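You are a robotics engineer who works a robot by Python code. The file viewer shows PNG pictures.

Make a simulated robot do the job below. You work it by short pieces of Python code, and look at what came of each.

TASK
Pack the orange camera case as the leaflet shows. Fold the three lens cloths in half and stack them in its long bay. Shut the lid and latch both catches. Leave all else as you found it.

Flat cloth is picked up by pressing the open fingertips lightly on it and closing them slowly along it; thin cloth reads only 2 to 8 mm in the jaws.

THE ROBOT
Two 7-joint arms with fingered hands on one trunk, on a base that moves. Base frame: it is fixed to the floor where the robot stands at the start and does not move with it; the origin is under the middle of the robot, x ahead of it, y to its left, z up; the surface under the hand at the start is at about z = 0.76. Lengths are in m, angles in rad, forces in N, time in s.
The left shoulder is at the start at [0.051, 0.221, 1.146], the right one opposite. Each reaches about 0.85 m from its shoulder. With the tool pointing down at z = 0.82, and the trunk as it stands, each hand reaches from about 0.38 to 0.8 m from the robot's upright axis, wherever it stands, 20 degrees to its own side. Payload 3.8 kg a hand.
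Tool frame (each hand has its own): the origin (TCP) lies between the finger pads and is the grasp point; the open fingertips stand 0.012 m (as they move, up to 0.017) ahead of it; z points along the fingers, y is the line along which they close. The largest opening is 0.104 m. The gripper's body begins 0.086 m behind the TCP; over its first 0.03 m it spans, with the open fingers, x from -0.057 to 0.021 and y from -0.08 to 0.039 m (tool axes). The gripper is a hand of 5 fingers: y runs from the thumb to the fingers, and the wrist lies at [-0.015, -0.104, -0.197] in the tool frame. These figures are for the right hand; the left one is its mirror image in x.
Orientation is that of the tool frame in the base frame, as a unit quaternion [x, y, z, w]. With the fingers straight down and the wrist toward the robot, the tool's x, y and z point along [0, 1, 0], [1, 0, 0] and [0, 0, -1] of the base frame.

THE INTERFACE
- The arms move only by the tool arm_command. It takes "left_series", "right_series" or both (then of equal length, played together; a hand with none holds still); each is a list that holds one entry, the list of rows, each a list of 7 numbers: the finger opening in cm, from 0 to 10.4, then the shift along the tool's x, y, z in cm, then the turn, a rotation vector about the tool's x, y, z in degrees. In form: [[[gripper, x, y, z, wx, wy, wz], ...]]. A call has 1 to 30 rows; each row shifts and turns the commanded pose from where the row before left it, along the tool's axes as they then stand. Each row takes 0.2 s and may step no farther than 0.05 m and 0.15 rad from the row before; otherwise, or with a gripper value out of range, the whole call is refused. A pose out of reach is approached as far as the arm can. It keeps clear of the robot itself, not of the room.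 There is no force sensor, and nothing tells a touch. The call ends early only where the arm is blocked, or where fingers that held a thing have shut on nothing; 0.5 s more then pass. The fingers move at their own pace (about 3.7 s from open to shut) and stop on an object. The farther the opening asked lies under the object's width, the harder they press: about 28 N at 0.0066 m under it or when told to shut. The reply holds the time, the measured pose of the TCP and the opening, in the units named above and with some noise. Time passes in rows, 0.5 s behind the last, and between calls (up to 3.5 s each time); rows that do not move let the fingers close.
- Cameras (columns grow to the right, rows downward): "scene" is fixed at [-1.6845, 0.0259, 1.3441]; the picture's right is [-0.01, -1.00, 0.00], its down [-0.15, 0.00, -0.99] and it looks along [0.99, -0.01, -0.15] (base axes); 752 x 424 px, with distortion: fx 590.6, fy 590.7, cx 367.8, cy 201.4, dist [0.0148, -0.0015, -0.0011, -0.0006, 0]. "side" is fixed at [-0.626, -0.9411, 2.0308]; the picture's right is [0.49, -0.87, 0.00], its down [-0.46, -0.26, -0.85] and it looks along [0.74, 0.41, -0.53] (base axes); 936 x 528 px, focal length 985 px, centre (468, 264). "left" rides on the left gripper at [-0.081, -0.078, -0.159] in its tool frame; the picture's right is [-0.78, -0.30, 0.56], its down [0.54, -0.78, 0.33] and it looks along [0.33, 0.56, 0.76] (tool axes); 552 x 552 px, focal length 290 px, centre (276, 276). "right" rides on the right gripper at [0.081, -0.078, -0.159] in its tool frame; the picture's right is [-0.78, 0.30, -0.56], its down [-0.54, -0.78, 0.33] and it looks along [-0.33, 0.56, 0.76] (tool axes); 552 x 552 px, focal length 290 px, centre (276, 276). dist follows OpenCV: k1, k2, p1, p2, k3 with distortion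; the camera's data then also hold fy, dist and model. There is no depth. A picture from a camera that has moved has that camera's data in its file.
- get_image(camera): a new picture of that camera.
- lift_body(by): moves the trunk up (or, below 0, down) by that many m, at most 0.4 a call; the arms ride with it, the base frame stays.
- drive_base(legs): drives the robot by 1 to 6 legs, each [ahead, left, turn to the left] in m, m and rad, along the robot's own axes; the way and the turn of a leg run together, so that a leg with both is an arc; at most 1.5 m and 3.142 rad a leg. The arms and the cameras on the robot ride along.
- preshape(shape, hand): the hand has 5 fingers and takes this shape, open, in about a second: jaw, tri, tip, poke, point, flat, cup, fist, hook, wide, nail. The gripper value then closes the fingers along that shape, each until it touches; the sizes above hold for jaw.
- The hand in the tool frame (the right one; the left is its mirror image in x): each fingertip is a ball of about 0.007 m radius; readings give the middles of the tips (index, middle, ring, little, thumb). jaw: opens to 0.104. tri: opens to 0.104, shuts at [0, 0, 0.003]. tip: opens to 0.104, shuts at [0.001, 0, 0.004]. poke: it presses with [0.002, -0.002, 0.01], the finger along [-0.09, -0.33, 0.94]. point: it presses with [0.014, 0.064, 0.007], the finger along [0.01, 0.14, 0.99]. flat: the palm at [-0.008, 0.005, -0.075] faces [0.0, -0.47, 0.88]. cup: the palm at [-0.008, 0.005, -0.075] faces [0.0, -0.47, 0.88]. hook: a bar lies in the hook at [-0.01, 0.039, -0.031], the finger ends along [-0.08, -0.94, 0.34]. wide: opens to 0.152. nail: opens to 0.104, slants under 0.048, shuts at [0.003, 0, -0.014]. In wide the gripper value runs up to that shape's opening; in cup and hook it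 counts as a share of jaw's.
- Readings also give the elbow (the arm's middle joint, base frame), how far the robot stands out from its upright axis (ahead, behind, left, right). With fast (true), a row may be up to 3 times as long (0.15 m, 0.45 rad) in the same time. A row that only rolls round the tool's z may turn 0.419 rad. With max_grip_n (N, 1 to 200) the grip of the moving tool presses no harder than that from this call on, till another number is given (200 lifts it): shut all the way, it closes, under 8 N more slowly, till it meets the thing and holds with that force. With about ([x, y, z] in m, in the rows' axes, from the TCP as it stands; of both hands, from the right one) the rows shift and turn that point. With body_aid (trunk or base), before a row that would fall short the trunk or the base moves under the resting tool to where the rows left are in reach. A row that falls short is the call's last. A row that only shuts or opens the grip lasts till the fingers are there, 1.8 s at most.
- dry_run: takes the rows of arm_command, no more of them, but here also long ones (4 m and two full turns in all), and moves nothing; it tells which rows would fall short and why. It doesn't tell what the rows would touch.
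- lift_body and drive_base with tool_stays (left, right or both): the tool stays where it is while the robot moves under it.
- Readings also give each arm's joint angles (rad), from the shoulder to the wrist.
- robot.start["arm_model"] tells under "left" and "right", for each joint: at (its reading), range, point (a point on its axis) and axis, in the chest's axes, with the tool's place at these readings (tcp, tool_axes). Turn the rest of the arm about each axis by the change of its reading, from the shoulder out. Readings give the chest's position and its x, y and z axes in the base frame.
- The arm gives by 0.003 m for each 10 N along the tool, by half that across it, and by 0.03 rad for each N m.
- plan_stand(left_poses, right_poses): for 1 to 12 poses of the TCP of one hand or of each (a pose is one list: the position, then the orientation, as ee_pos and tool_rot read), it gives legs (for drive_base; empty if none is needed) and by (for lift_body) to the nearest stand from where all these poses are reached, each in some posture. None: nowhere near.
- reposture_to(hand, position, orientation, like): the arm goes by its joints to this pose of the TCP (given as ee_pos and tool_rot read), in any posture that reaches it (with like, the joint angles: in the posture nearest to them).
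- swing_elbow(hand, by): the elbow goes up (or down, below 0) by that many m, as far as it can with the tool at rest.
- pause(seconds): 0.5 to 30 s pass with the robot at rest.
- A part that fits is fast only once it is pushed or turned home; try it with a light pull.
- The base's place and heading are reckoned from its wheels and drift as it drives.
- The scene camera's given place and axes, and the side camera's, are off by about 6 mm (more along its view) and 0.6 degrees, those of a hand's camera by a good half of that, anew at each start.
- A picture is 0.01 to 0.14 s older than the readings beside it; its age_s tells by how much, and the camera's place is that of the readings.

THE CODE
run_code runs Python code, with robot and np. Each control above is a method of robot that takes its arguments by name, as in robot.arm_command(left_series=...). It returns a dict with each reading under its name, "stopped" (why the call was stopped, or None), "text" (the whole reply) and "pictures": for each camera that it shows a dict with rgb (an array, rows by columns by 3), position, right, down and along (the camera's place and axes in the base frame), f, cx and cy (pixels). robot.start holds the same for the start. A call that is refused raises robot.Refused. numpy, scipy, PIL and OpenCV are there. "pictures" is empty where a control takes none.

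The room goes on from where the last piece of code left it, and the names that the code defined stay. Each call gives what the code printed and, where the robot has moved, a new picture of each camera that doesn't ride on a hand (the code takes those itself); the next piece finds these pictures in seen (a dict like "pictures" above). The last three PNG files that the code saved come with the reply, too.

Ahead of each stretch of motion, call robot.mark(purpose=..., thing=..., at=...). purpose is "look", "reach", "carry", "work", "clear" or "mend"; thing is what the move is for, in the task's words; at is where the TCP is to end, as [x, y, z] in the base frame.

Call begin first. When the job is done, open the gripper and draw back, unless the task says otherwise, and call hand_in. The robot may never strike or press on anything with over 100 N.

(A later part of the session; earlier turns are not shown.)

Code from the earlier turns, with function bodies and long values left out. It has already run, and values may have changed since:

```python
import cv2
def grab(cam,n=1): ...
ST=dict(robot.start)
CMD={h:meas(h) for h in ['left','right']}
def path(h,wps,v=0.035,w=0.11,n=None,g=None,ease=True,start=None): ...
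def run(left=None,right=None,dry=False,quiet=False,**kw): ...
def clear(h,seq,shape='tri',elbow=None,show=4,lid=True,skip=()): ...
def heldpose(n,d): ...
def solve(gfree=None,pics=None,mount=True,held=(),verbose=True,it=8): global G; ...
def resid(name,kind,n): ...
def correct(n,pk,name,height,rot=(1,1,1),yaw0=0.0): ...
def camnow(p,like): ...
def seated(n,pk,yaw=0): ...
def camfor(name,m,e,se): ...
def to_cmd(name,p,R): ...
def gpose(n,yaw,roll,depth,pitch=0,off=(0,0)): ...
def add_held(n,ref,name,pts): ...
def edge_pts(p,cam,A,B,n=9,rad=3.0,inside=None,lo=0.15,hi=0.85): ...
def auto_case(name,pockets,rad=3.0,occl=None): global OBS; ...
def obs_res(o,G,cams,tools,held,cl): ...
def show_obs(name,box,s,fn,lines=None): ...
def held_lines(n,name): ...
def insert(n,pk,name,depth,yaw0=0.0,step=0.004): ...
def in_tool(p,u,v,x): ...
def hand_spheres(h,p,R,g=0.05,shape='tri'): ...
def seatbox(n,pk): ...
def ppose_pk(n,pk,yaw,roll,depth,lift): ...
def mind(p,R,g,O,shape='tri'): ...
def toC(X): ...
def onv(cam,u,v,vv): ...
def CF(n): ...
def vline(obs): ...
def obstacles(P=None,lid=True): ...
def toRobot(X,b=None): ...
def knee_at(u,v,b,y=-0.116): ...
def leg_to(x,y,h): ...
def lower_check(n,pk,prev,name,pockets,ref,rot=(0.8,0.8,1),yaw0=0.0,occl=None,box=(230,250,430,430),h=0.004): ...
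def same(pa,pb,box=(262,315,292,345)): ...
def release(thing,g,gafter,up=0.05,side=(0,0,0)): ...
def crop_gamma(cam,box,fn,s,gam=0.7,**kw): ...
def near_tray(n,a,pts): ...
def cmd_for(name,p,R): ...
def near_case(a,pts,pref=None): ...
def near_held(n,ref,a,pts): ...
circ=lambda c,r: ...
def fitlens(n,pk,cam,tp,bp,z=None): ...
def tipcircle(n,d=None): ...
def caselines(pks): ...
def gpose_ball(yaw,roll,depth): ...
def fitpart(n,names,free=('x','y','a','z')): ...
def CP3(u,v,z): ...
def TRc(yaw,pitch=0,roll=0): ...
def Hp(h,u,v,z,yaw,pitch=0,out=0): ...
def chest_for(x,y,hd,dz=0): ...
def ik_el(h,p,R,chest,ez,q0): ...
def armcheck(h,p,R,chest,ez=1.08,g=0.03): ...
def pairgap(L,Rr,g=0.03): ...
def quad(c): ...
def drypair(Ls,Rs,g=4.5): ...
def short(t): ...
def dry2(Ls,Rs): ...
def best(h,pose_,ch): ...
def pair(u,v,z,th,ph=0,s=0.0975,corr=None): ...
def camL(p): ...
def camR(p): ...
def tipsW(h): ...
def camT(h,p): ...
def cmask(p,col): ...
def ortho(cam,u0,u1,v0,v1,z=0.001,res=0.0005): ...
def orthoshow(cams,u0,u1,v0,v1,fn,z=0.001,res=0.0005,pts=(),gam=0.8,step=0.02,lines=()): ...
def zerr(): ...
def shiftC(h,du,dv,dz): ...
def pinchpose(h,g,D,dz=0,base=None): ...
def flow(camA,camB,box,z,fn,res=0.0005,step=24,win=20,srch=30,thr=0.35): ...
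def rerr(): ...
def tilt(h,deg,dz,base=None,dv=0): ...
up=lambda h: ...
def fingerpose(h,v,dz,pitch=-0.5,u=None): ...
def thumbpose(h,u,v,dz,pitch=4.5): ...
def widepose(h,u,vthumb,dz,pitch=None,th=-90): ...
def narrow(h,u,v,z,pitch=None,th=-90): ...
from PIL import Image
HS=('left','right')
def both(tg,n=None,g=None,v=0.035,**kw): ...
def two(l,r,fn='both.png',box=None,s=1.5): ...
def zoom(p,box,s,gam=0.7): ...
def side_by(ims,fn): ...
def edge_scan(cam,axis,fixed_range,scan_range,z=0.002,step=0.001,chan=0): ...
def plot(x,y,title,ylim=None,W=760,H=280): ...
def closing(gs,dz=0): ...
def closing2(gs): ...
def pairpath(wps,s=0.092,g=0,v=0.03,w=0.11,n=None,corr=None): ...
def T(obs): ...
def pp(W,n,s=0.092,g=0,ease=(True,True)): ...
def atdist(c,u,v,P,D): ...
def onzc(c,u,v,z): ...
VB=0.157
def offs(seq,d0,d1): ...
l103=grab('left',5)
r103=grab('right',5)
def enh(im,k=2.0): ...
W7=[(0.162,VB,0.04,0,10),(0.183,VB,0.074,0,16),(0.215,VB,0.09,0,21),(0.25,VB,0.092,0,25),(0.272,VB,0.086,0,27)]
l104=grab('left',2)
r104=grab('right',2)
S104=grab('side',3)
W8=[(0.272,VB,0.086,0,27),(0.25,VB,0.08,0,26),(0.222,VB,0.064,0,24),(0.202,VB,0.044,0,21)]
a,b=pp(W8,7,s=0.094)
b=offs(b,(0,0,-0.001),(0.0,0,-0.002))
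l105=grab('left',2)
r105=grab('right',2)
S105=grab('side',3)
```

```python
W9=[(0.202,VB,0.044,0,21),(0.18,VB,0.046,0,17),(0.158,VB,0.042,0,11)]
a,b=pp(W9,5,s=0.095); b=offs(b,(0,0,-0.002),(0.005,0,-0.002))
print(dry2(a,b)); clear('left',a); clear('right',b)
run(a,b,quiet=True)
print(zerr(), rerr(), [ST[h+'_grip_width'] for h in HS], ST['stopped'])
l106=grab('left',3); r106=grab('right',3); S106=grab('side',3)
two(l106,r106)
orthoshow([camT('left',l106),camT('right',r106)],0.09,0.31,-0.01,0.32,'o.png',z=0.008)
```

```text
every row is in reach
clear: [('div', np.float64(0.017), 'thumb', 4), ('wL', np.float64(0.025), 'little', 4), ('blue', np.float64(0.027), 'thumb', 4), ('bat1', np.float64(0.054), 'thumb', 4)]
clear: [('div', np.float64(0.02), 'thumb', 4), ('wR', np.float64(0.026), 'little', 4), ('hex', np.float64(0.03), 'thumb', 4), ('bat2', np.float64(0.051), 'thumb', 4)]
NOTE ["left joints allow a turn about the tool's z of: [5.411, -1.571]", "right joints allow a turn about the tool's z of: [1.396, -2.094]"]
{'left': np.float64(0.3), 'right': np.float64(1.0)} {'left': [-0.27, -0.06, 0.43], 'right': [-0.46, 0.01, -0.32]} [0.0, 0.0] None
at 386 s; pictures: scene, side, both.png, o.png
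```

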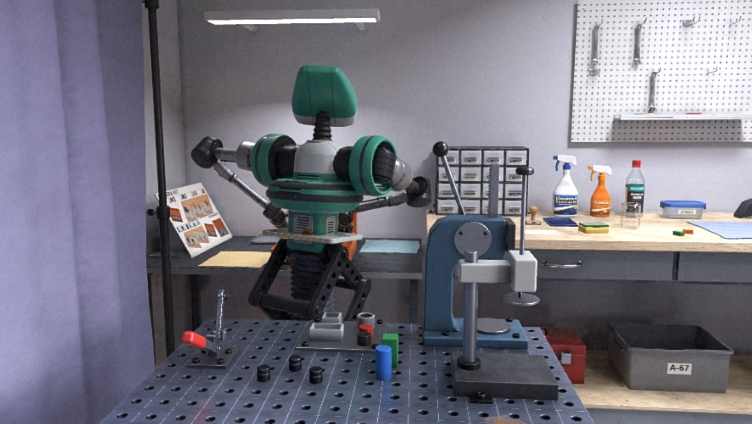

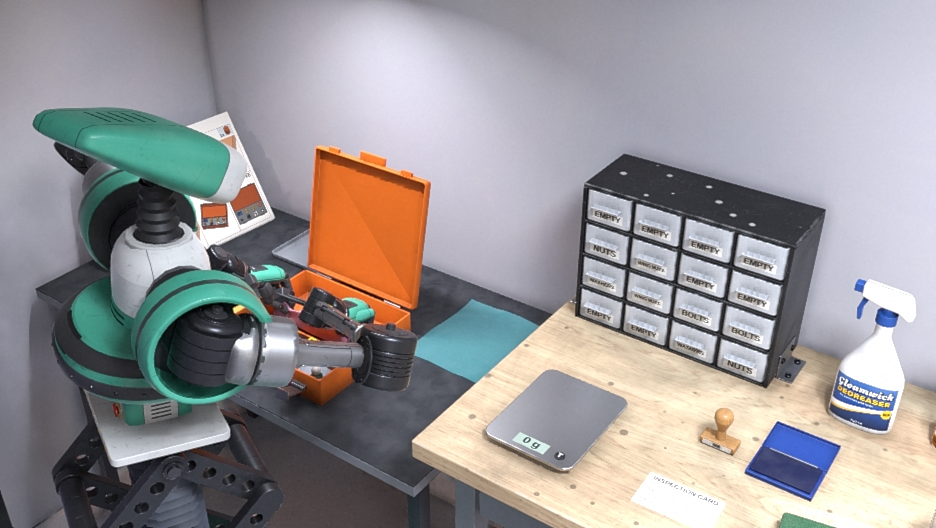

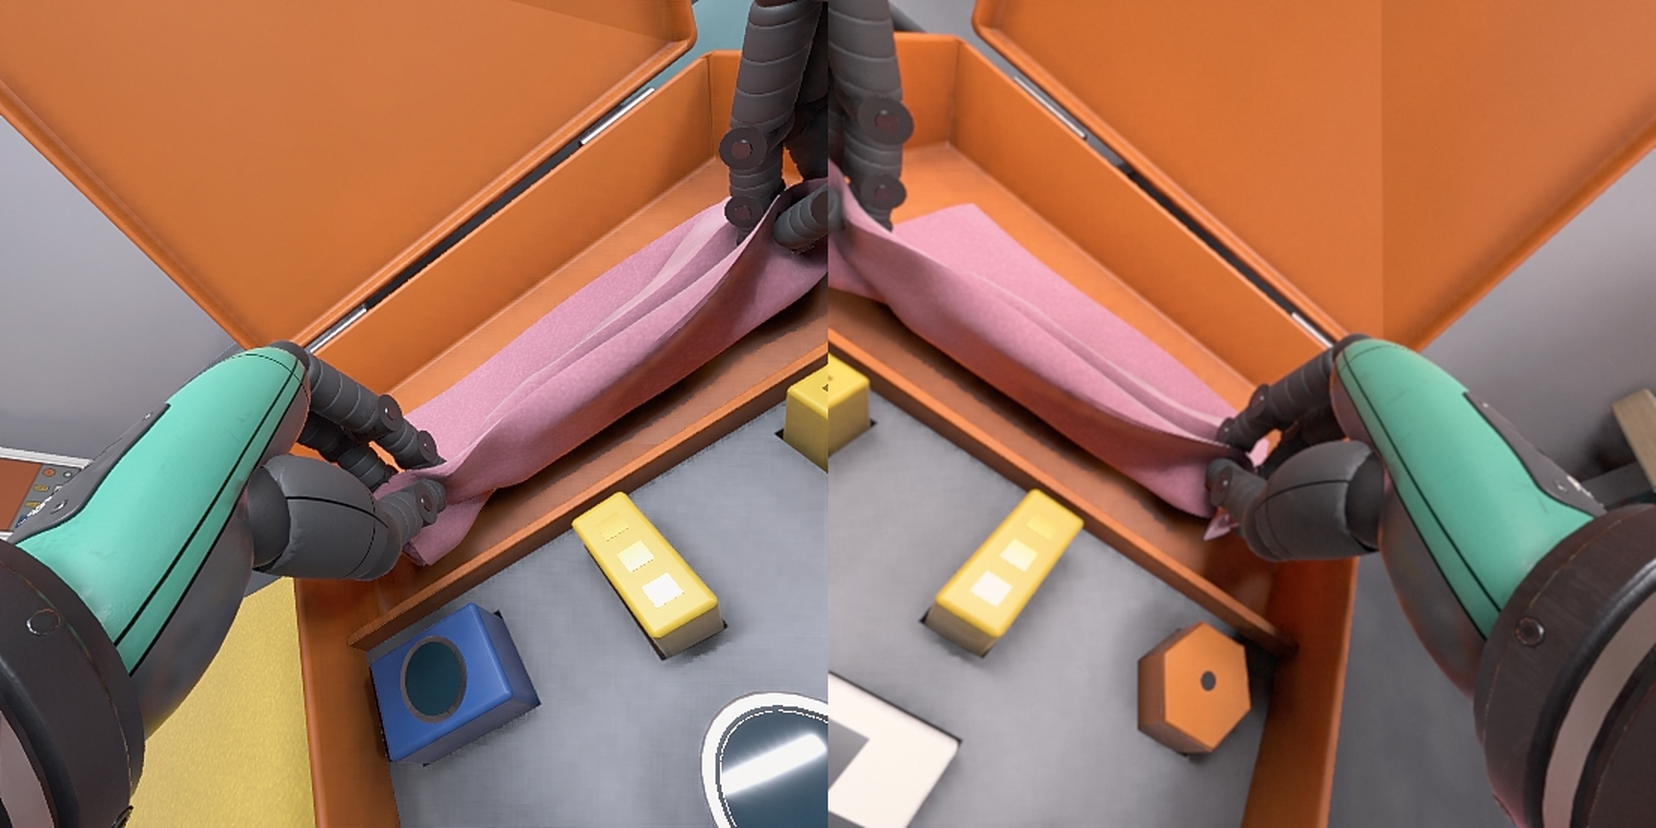

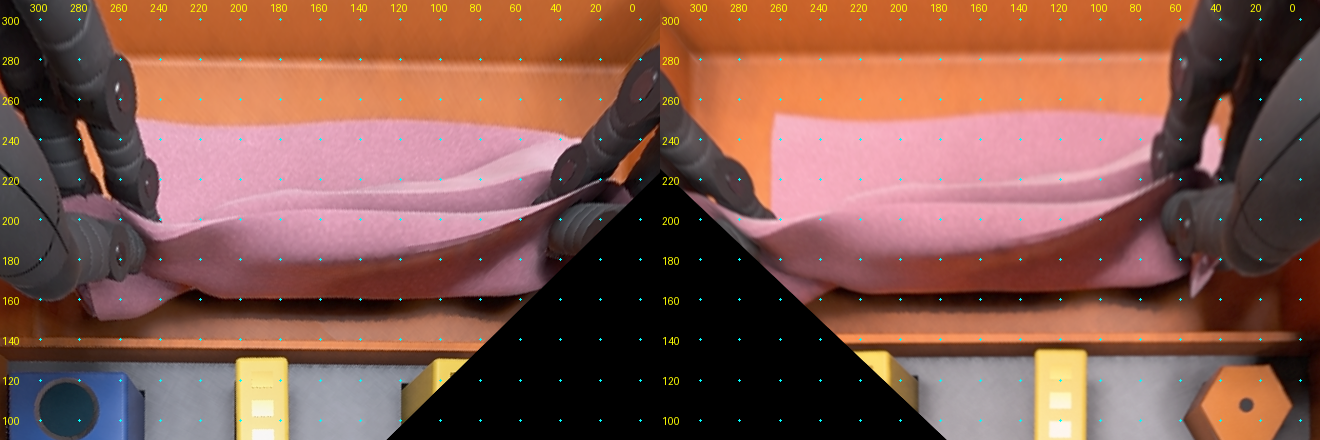

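```python
W10=[(0.158,VB,0.042,0,11),(0.163,VB,0.031,0,9),(0.169,VB,0.0235,0,7)]
a,b=pp(W10,4,s=0.0935); b=offs(b,(0.005,0,-0.002),(0.0,0,-0.001))
a=offs(a,(0,-0.001,0),(0.003,-0.002,0))
print(dry2(a,b)); clear('left',a); clear('right',b)
run(a,b,quiet=True)
print(zerr(), rerr(), [ST[h+'_grip_width'] for h in HS], ST['stopped'])
for h in HS: print(h,[np.round(toC(t),4) for t in tipsW(h)])
l107=grab('left',3); r107=grab('right',3)
two(l107,r107)
orthoshow([camT('left',l107),camT('right',r107)],0.09,0.31,-0.01,0.32,'o.png',z=0.008)
```

```text
every row is in reach
clear: [('wL', np.float64(0.006), 'little', 3), ('div', np.float64(0.017), 'thumb', 0), ('blue', np.float64(0.028), 'thumb', 0), ('bat1', np.float64(0.052), 'thumb', 0)]
clear: [('wR', np.float64(0.011), 'little', 3), ('div', np.float64(0.016), 'thumb', 1), ('hex', np.float64(0.028), 'thumb', 0), ('bat2', np.float64(0.049), 'thumb', 2)]
NOTE ["left joints allow a turn about the tool's z of: [5.585, -1.745]", "right joints allow a turn about the tool's z of: [1.396, -0.873]"]
{'left': np.float64(0.5), 'right': np.float64(0.6)} {'left': [-0.16, -0.27, 0.14], 'right': [-0.37, -0.02, -0.17]} [0.0, 0.0] None
left [array([0.1803, 0.2358, 0.0245]), array([0.1684, 0.2591, 0.0267]), array([0.1703, 0.2418, 0.0277])]
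right [array([0.1832, 0.076 , 0.0242]), array([0.1606, 0.0515, 0.0288]), array([0.1727, 0.0706, 0.0289])]
at 387 s; pictures: scene, side, both.png, o.png
```

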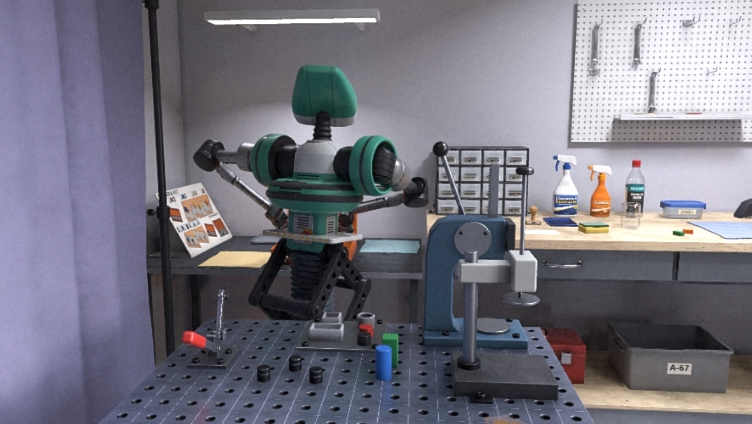

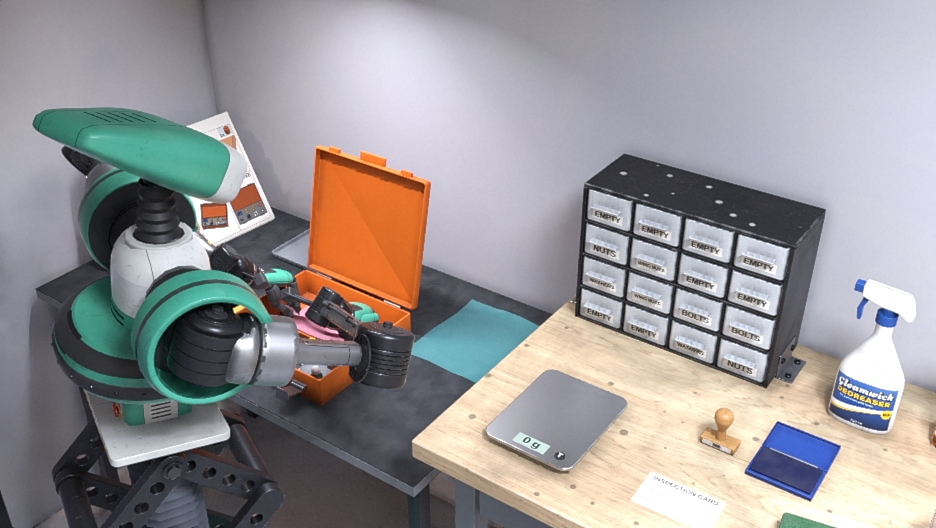

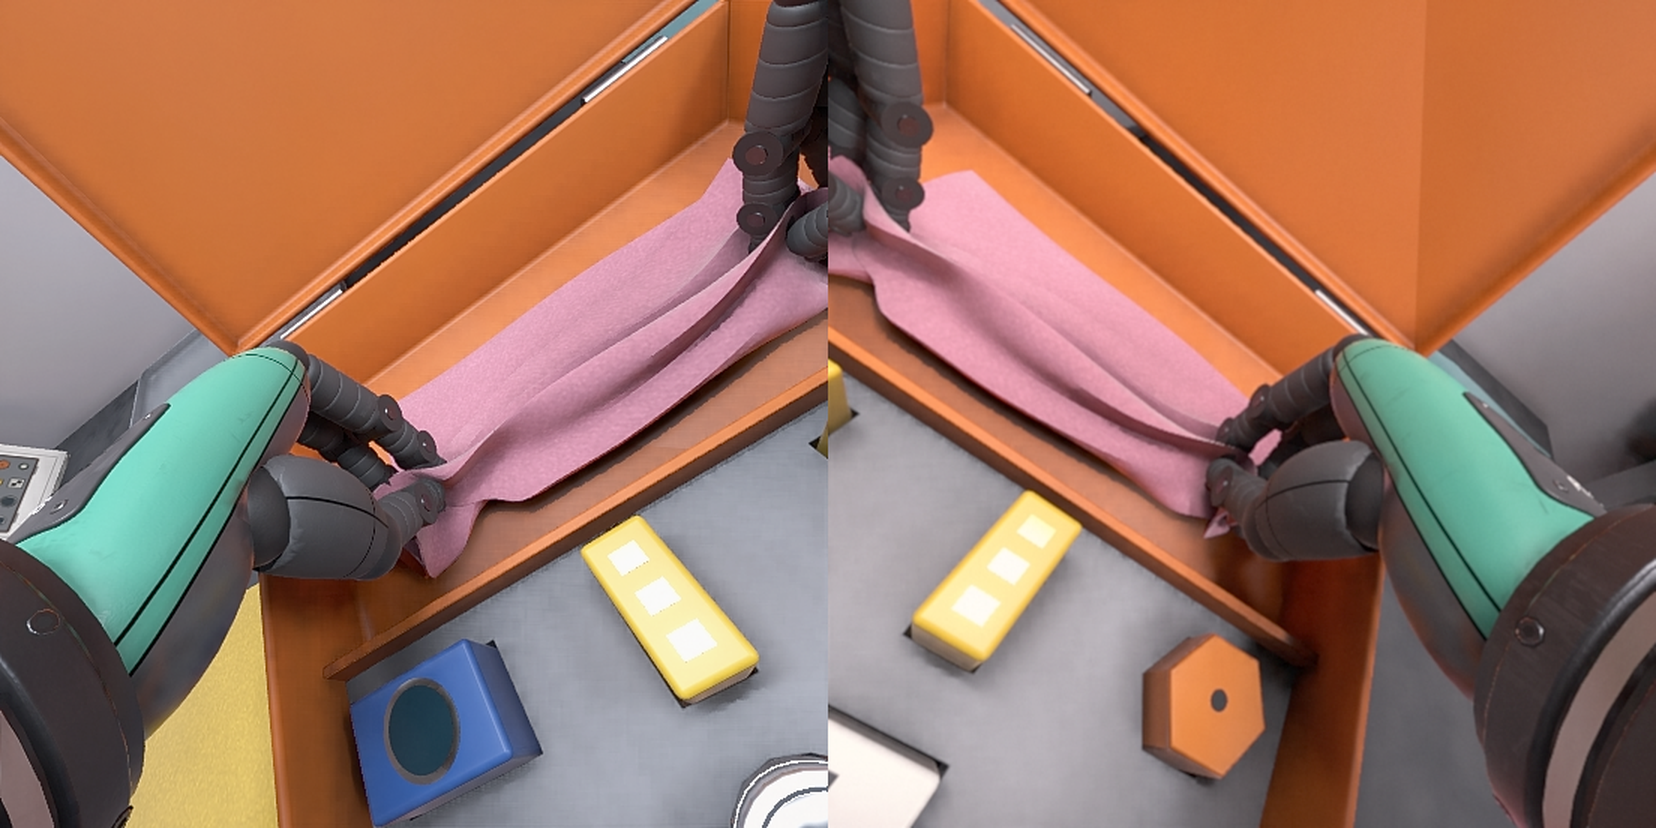

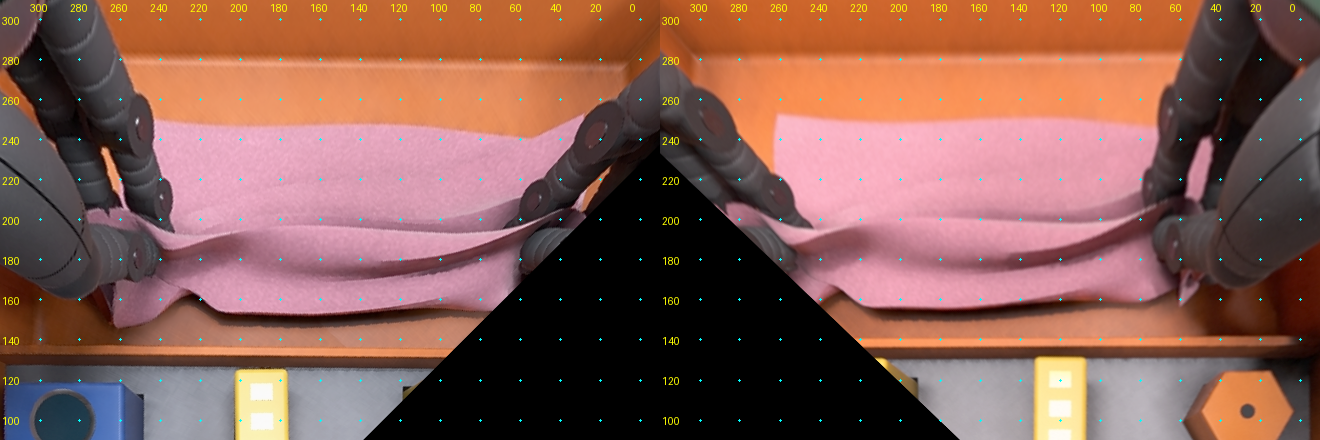

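```python
def mv(h,du,dv,dz,R=None,base=None):
    p,R0=(base or CMD[h])[:2]; return (p+CP3(du,dv,dz)-CP3(0,0,0),R0 if R is None else R)
robot.mark(purpose='clear',thing='pink lens cloth',at=mv('left',0.005,0,0.07)[0].tolist())
s={h:[(*mv(h,0.001,0,0),1.5),(*mv(h,0.003,0,0),3.0),(*mv(h,0.004,0,0.0),3.0),(*mv(h,0.004,0,0.0),3.0),(*mv(h,0.004,0,0.002),3.0)] for h in HS}
run(s['left'],s['right'],quiet=True)
print(zerr(), rerr(), [ST[h+'_grip_width'] for h in HS], ST['stopped'])
for h in HS: print(h,[np.round(toC(t),4) for t in tipsW(h)])
l108=grab('left',2); r108=grab('right',2)
two(l108,r108)
orthoshow([camT('left',l108),camT('right',r108)],0.09,0.31,-0.01,0.32,'o.png',z=0.008)
```

```text
NOTE ["left joints allow a turn about the tool's z of: [5.585, -1.745]", "right joints allow a turn about the tool's z of: [1.396, -0.873]"]
{'left': np.float64(-0.3), 'right': np.float64(0.4)} {'left': [-0.15, -0.1, 0.15], 'right': [-0.37, -0.19, -0.02]} [0.0309, 0.0252] None
left [array([0.1966, 0.2383, 0.0281]), array([0.1991, 0.2553, 0.0266]), array([0.1534, 0.2516, 0.0239])]
right [array([0.1864, 0.0724, 0.0283]), array([0.1924, 0.0558, 0.0293]), array([0.1683, 0.0624, 0.0292])]
at 389 s; pictures: scene, side, both.png, o.png
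```

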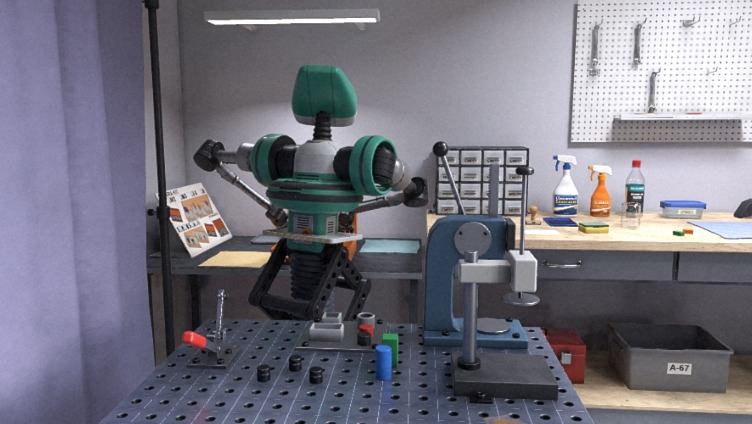

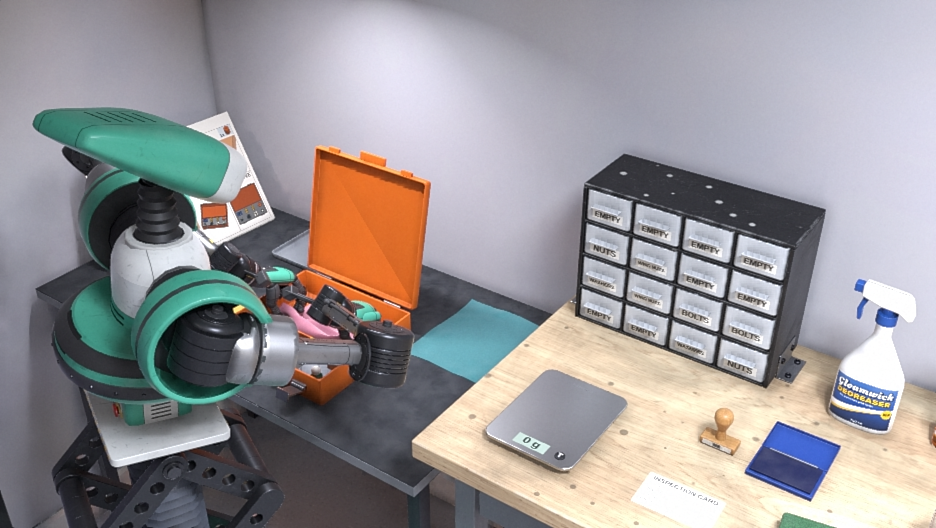

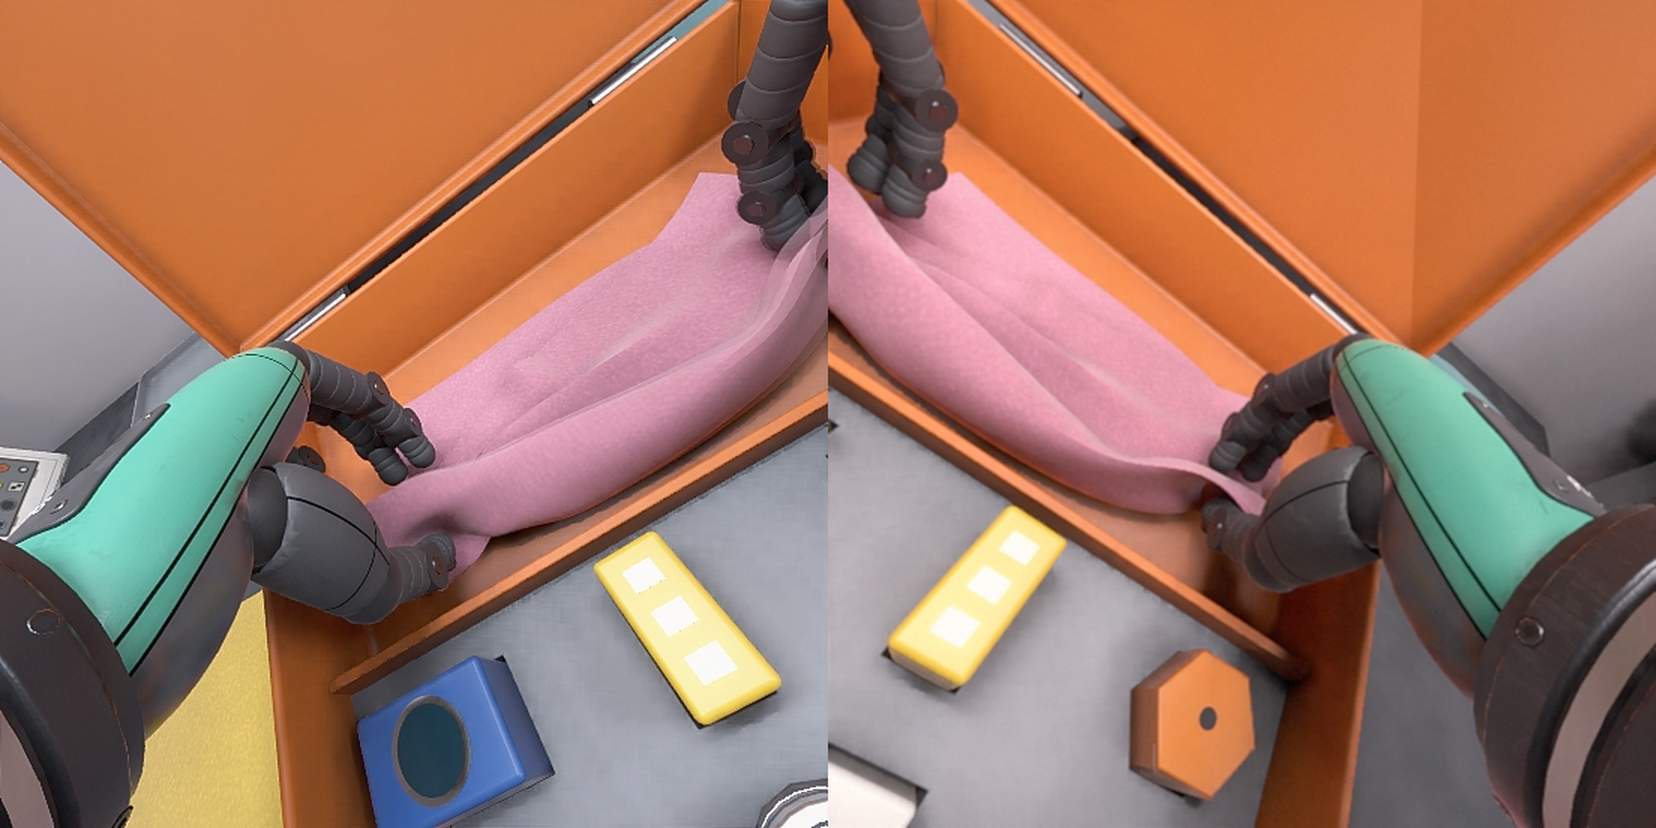

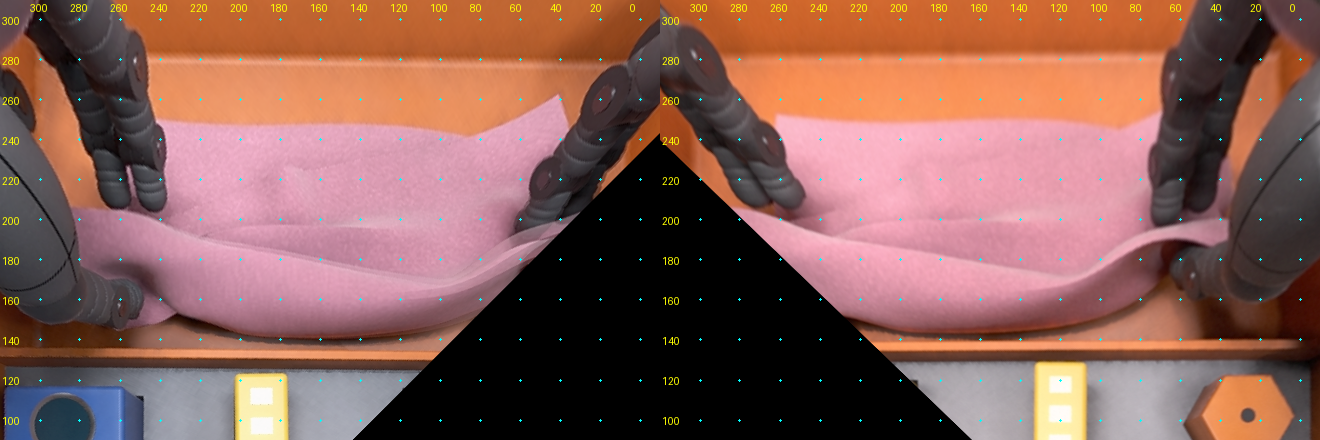

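```python
tg={'left':[mv('left',-0.001,0,0.02),mv('left',0.004,0,0.05),mv('left',0.02,0,0.085)],'right':[mv('right',-0.008,0,0.02),mv('right',-0.002,0,0.05),mv('right',0.02,0,0.085)]}
s={h:path(h,tg[h],n=6,g=3.4) for h in HS}
clear('left',s['left']); clear('right',s['right'])
run(s['left'],s['right'],quiet=True)
print(zerr(), rerr(), [ST[h+'_grip_width'] for h in HS], ST['stopped'])
l109=grab('left',3); r109=grab('right',3)
two(l109,r109)
orthoshow([camT('left',l109),camT('right',r109)],0.09,0.31,-0.01,0.32,'o.png',z=0.008)
```

```text
clear: [('div', np.float64(0.014), 'thumb', 0), ('wL', np.float64(0.018), 'little', 0), ('blue', np.float64(0.026), 'thumb', 0), ('bat1', np.float64(0.052), 'thumb', 0)]
clear: [('div', np.float64(0.007), 'thumb', 0), ('hex', np.float64(0.017), 'thumb', 0), ('wR', np.float64(0.02), 'little', 0), ('bat2', np.float64(0.046), 'thumb', 0)]
NOTE ["left joints allow a turn about the tool's z of: [5.934, -1.92]", "right joints allow a turn about the tool's z of: [1.396, -0.698]"]
{'left': np.float64(-0.0), 'right': np.float64(0.4)} {'left': [-0.23, -0.18, 0.15], 'right': [-0.37, -0.19, -0.02]} [0.0337, 0.0337] None
at 391 s; pictures: scene, side, both.png, o.png
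```

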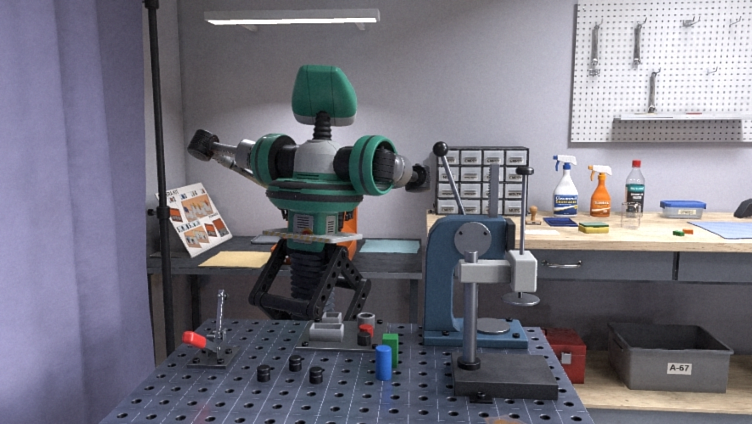

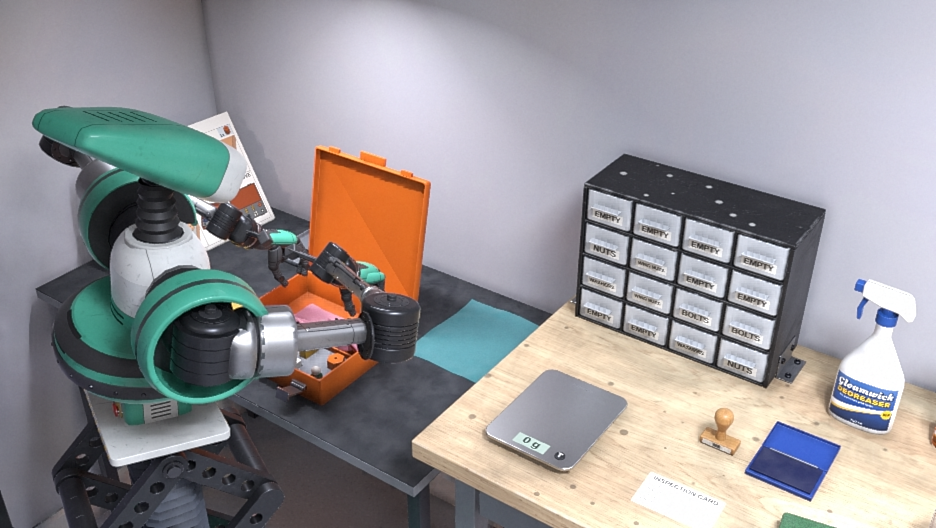

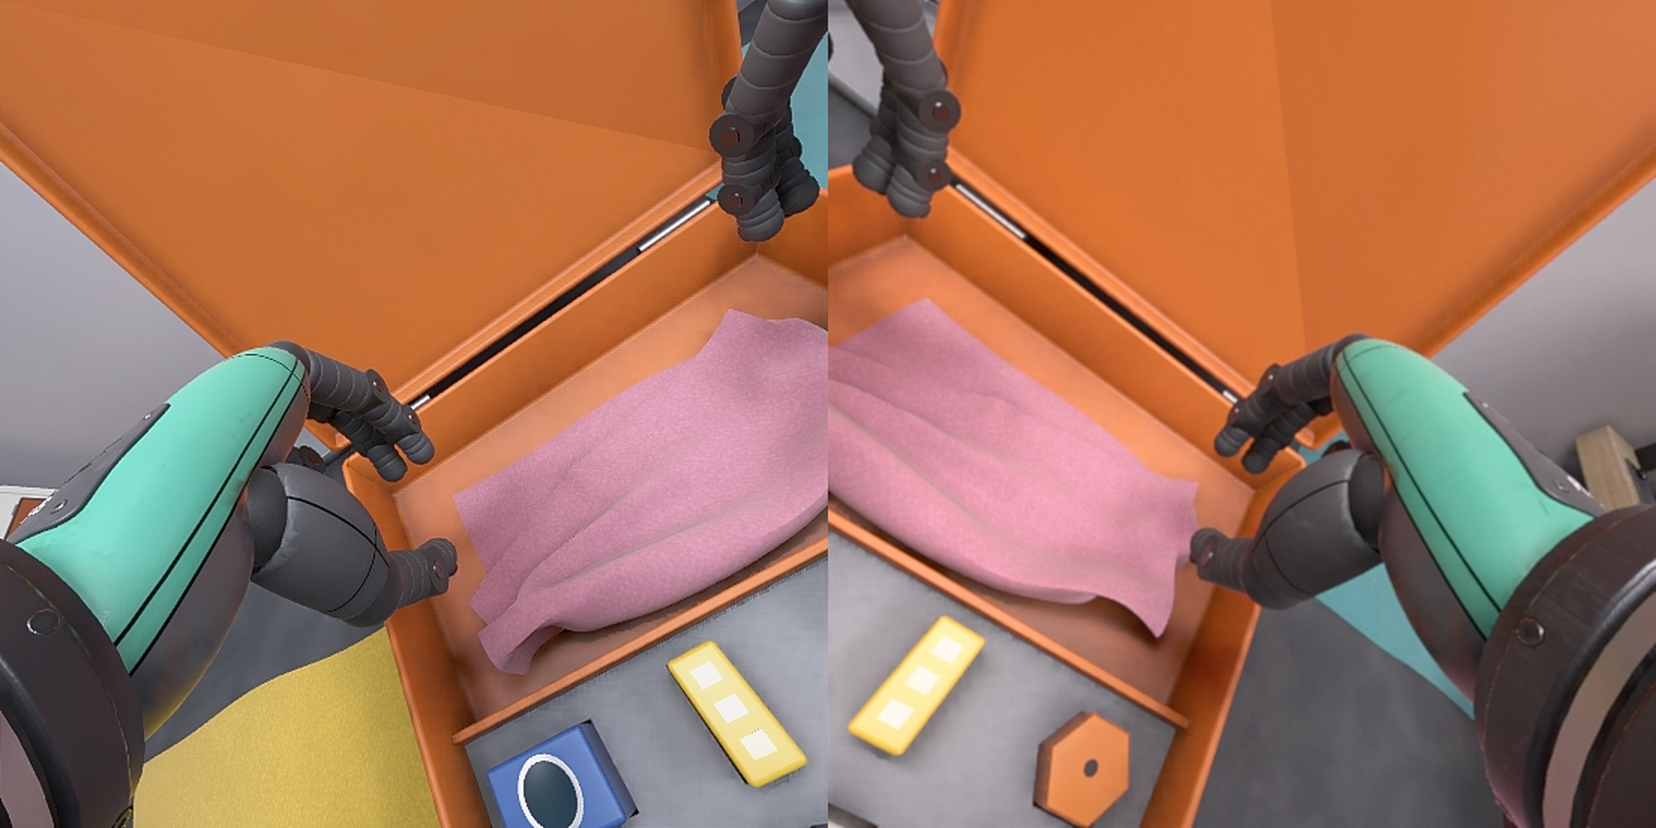

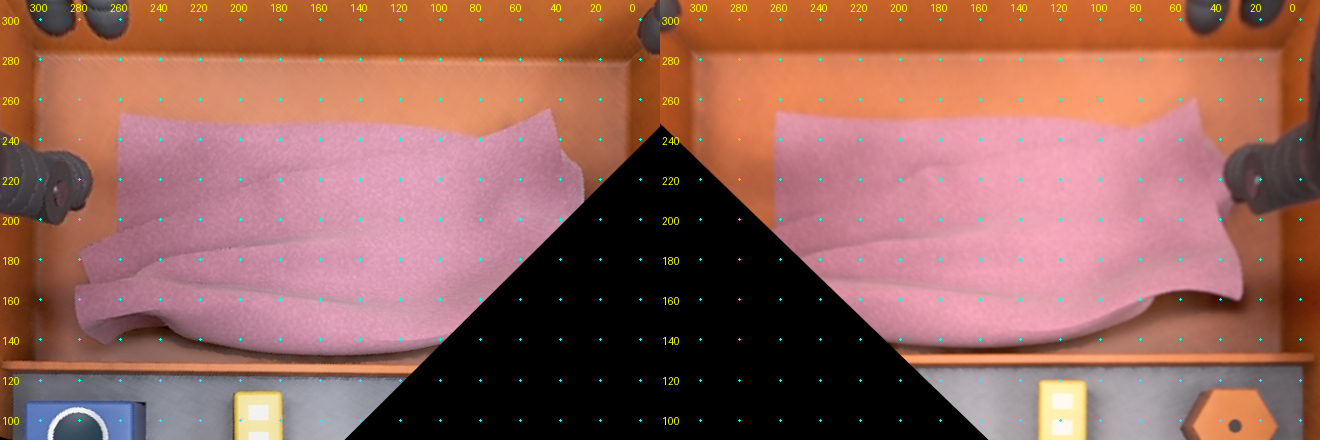

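```python
l109=grab('left',6); r109=grab('right',6); S109=grab('side',4)
enh(zoom(l109,(290,190,552,470),5.5,1.0),2.2).save('z.png'); enh(zoom(r109,(0,180,290,450),5.5,1.0),2.2).save('z2.png')
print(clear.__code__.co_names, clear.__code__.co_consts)
```

```text
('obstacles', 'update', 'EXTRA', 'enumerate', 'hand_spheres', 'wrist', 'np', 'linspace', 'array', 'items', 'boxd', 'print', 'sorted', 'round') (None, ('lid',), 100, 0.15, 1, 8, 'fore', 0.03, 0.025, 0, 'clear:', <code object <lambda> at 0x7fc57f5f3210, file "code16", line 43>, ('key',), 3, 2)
at 391 s; pictures: z.png, z2.png
```

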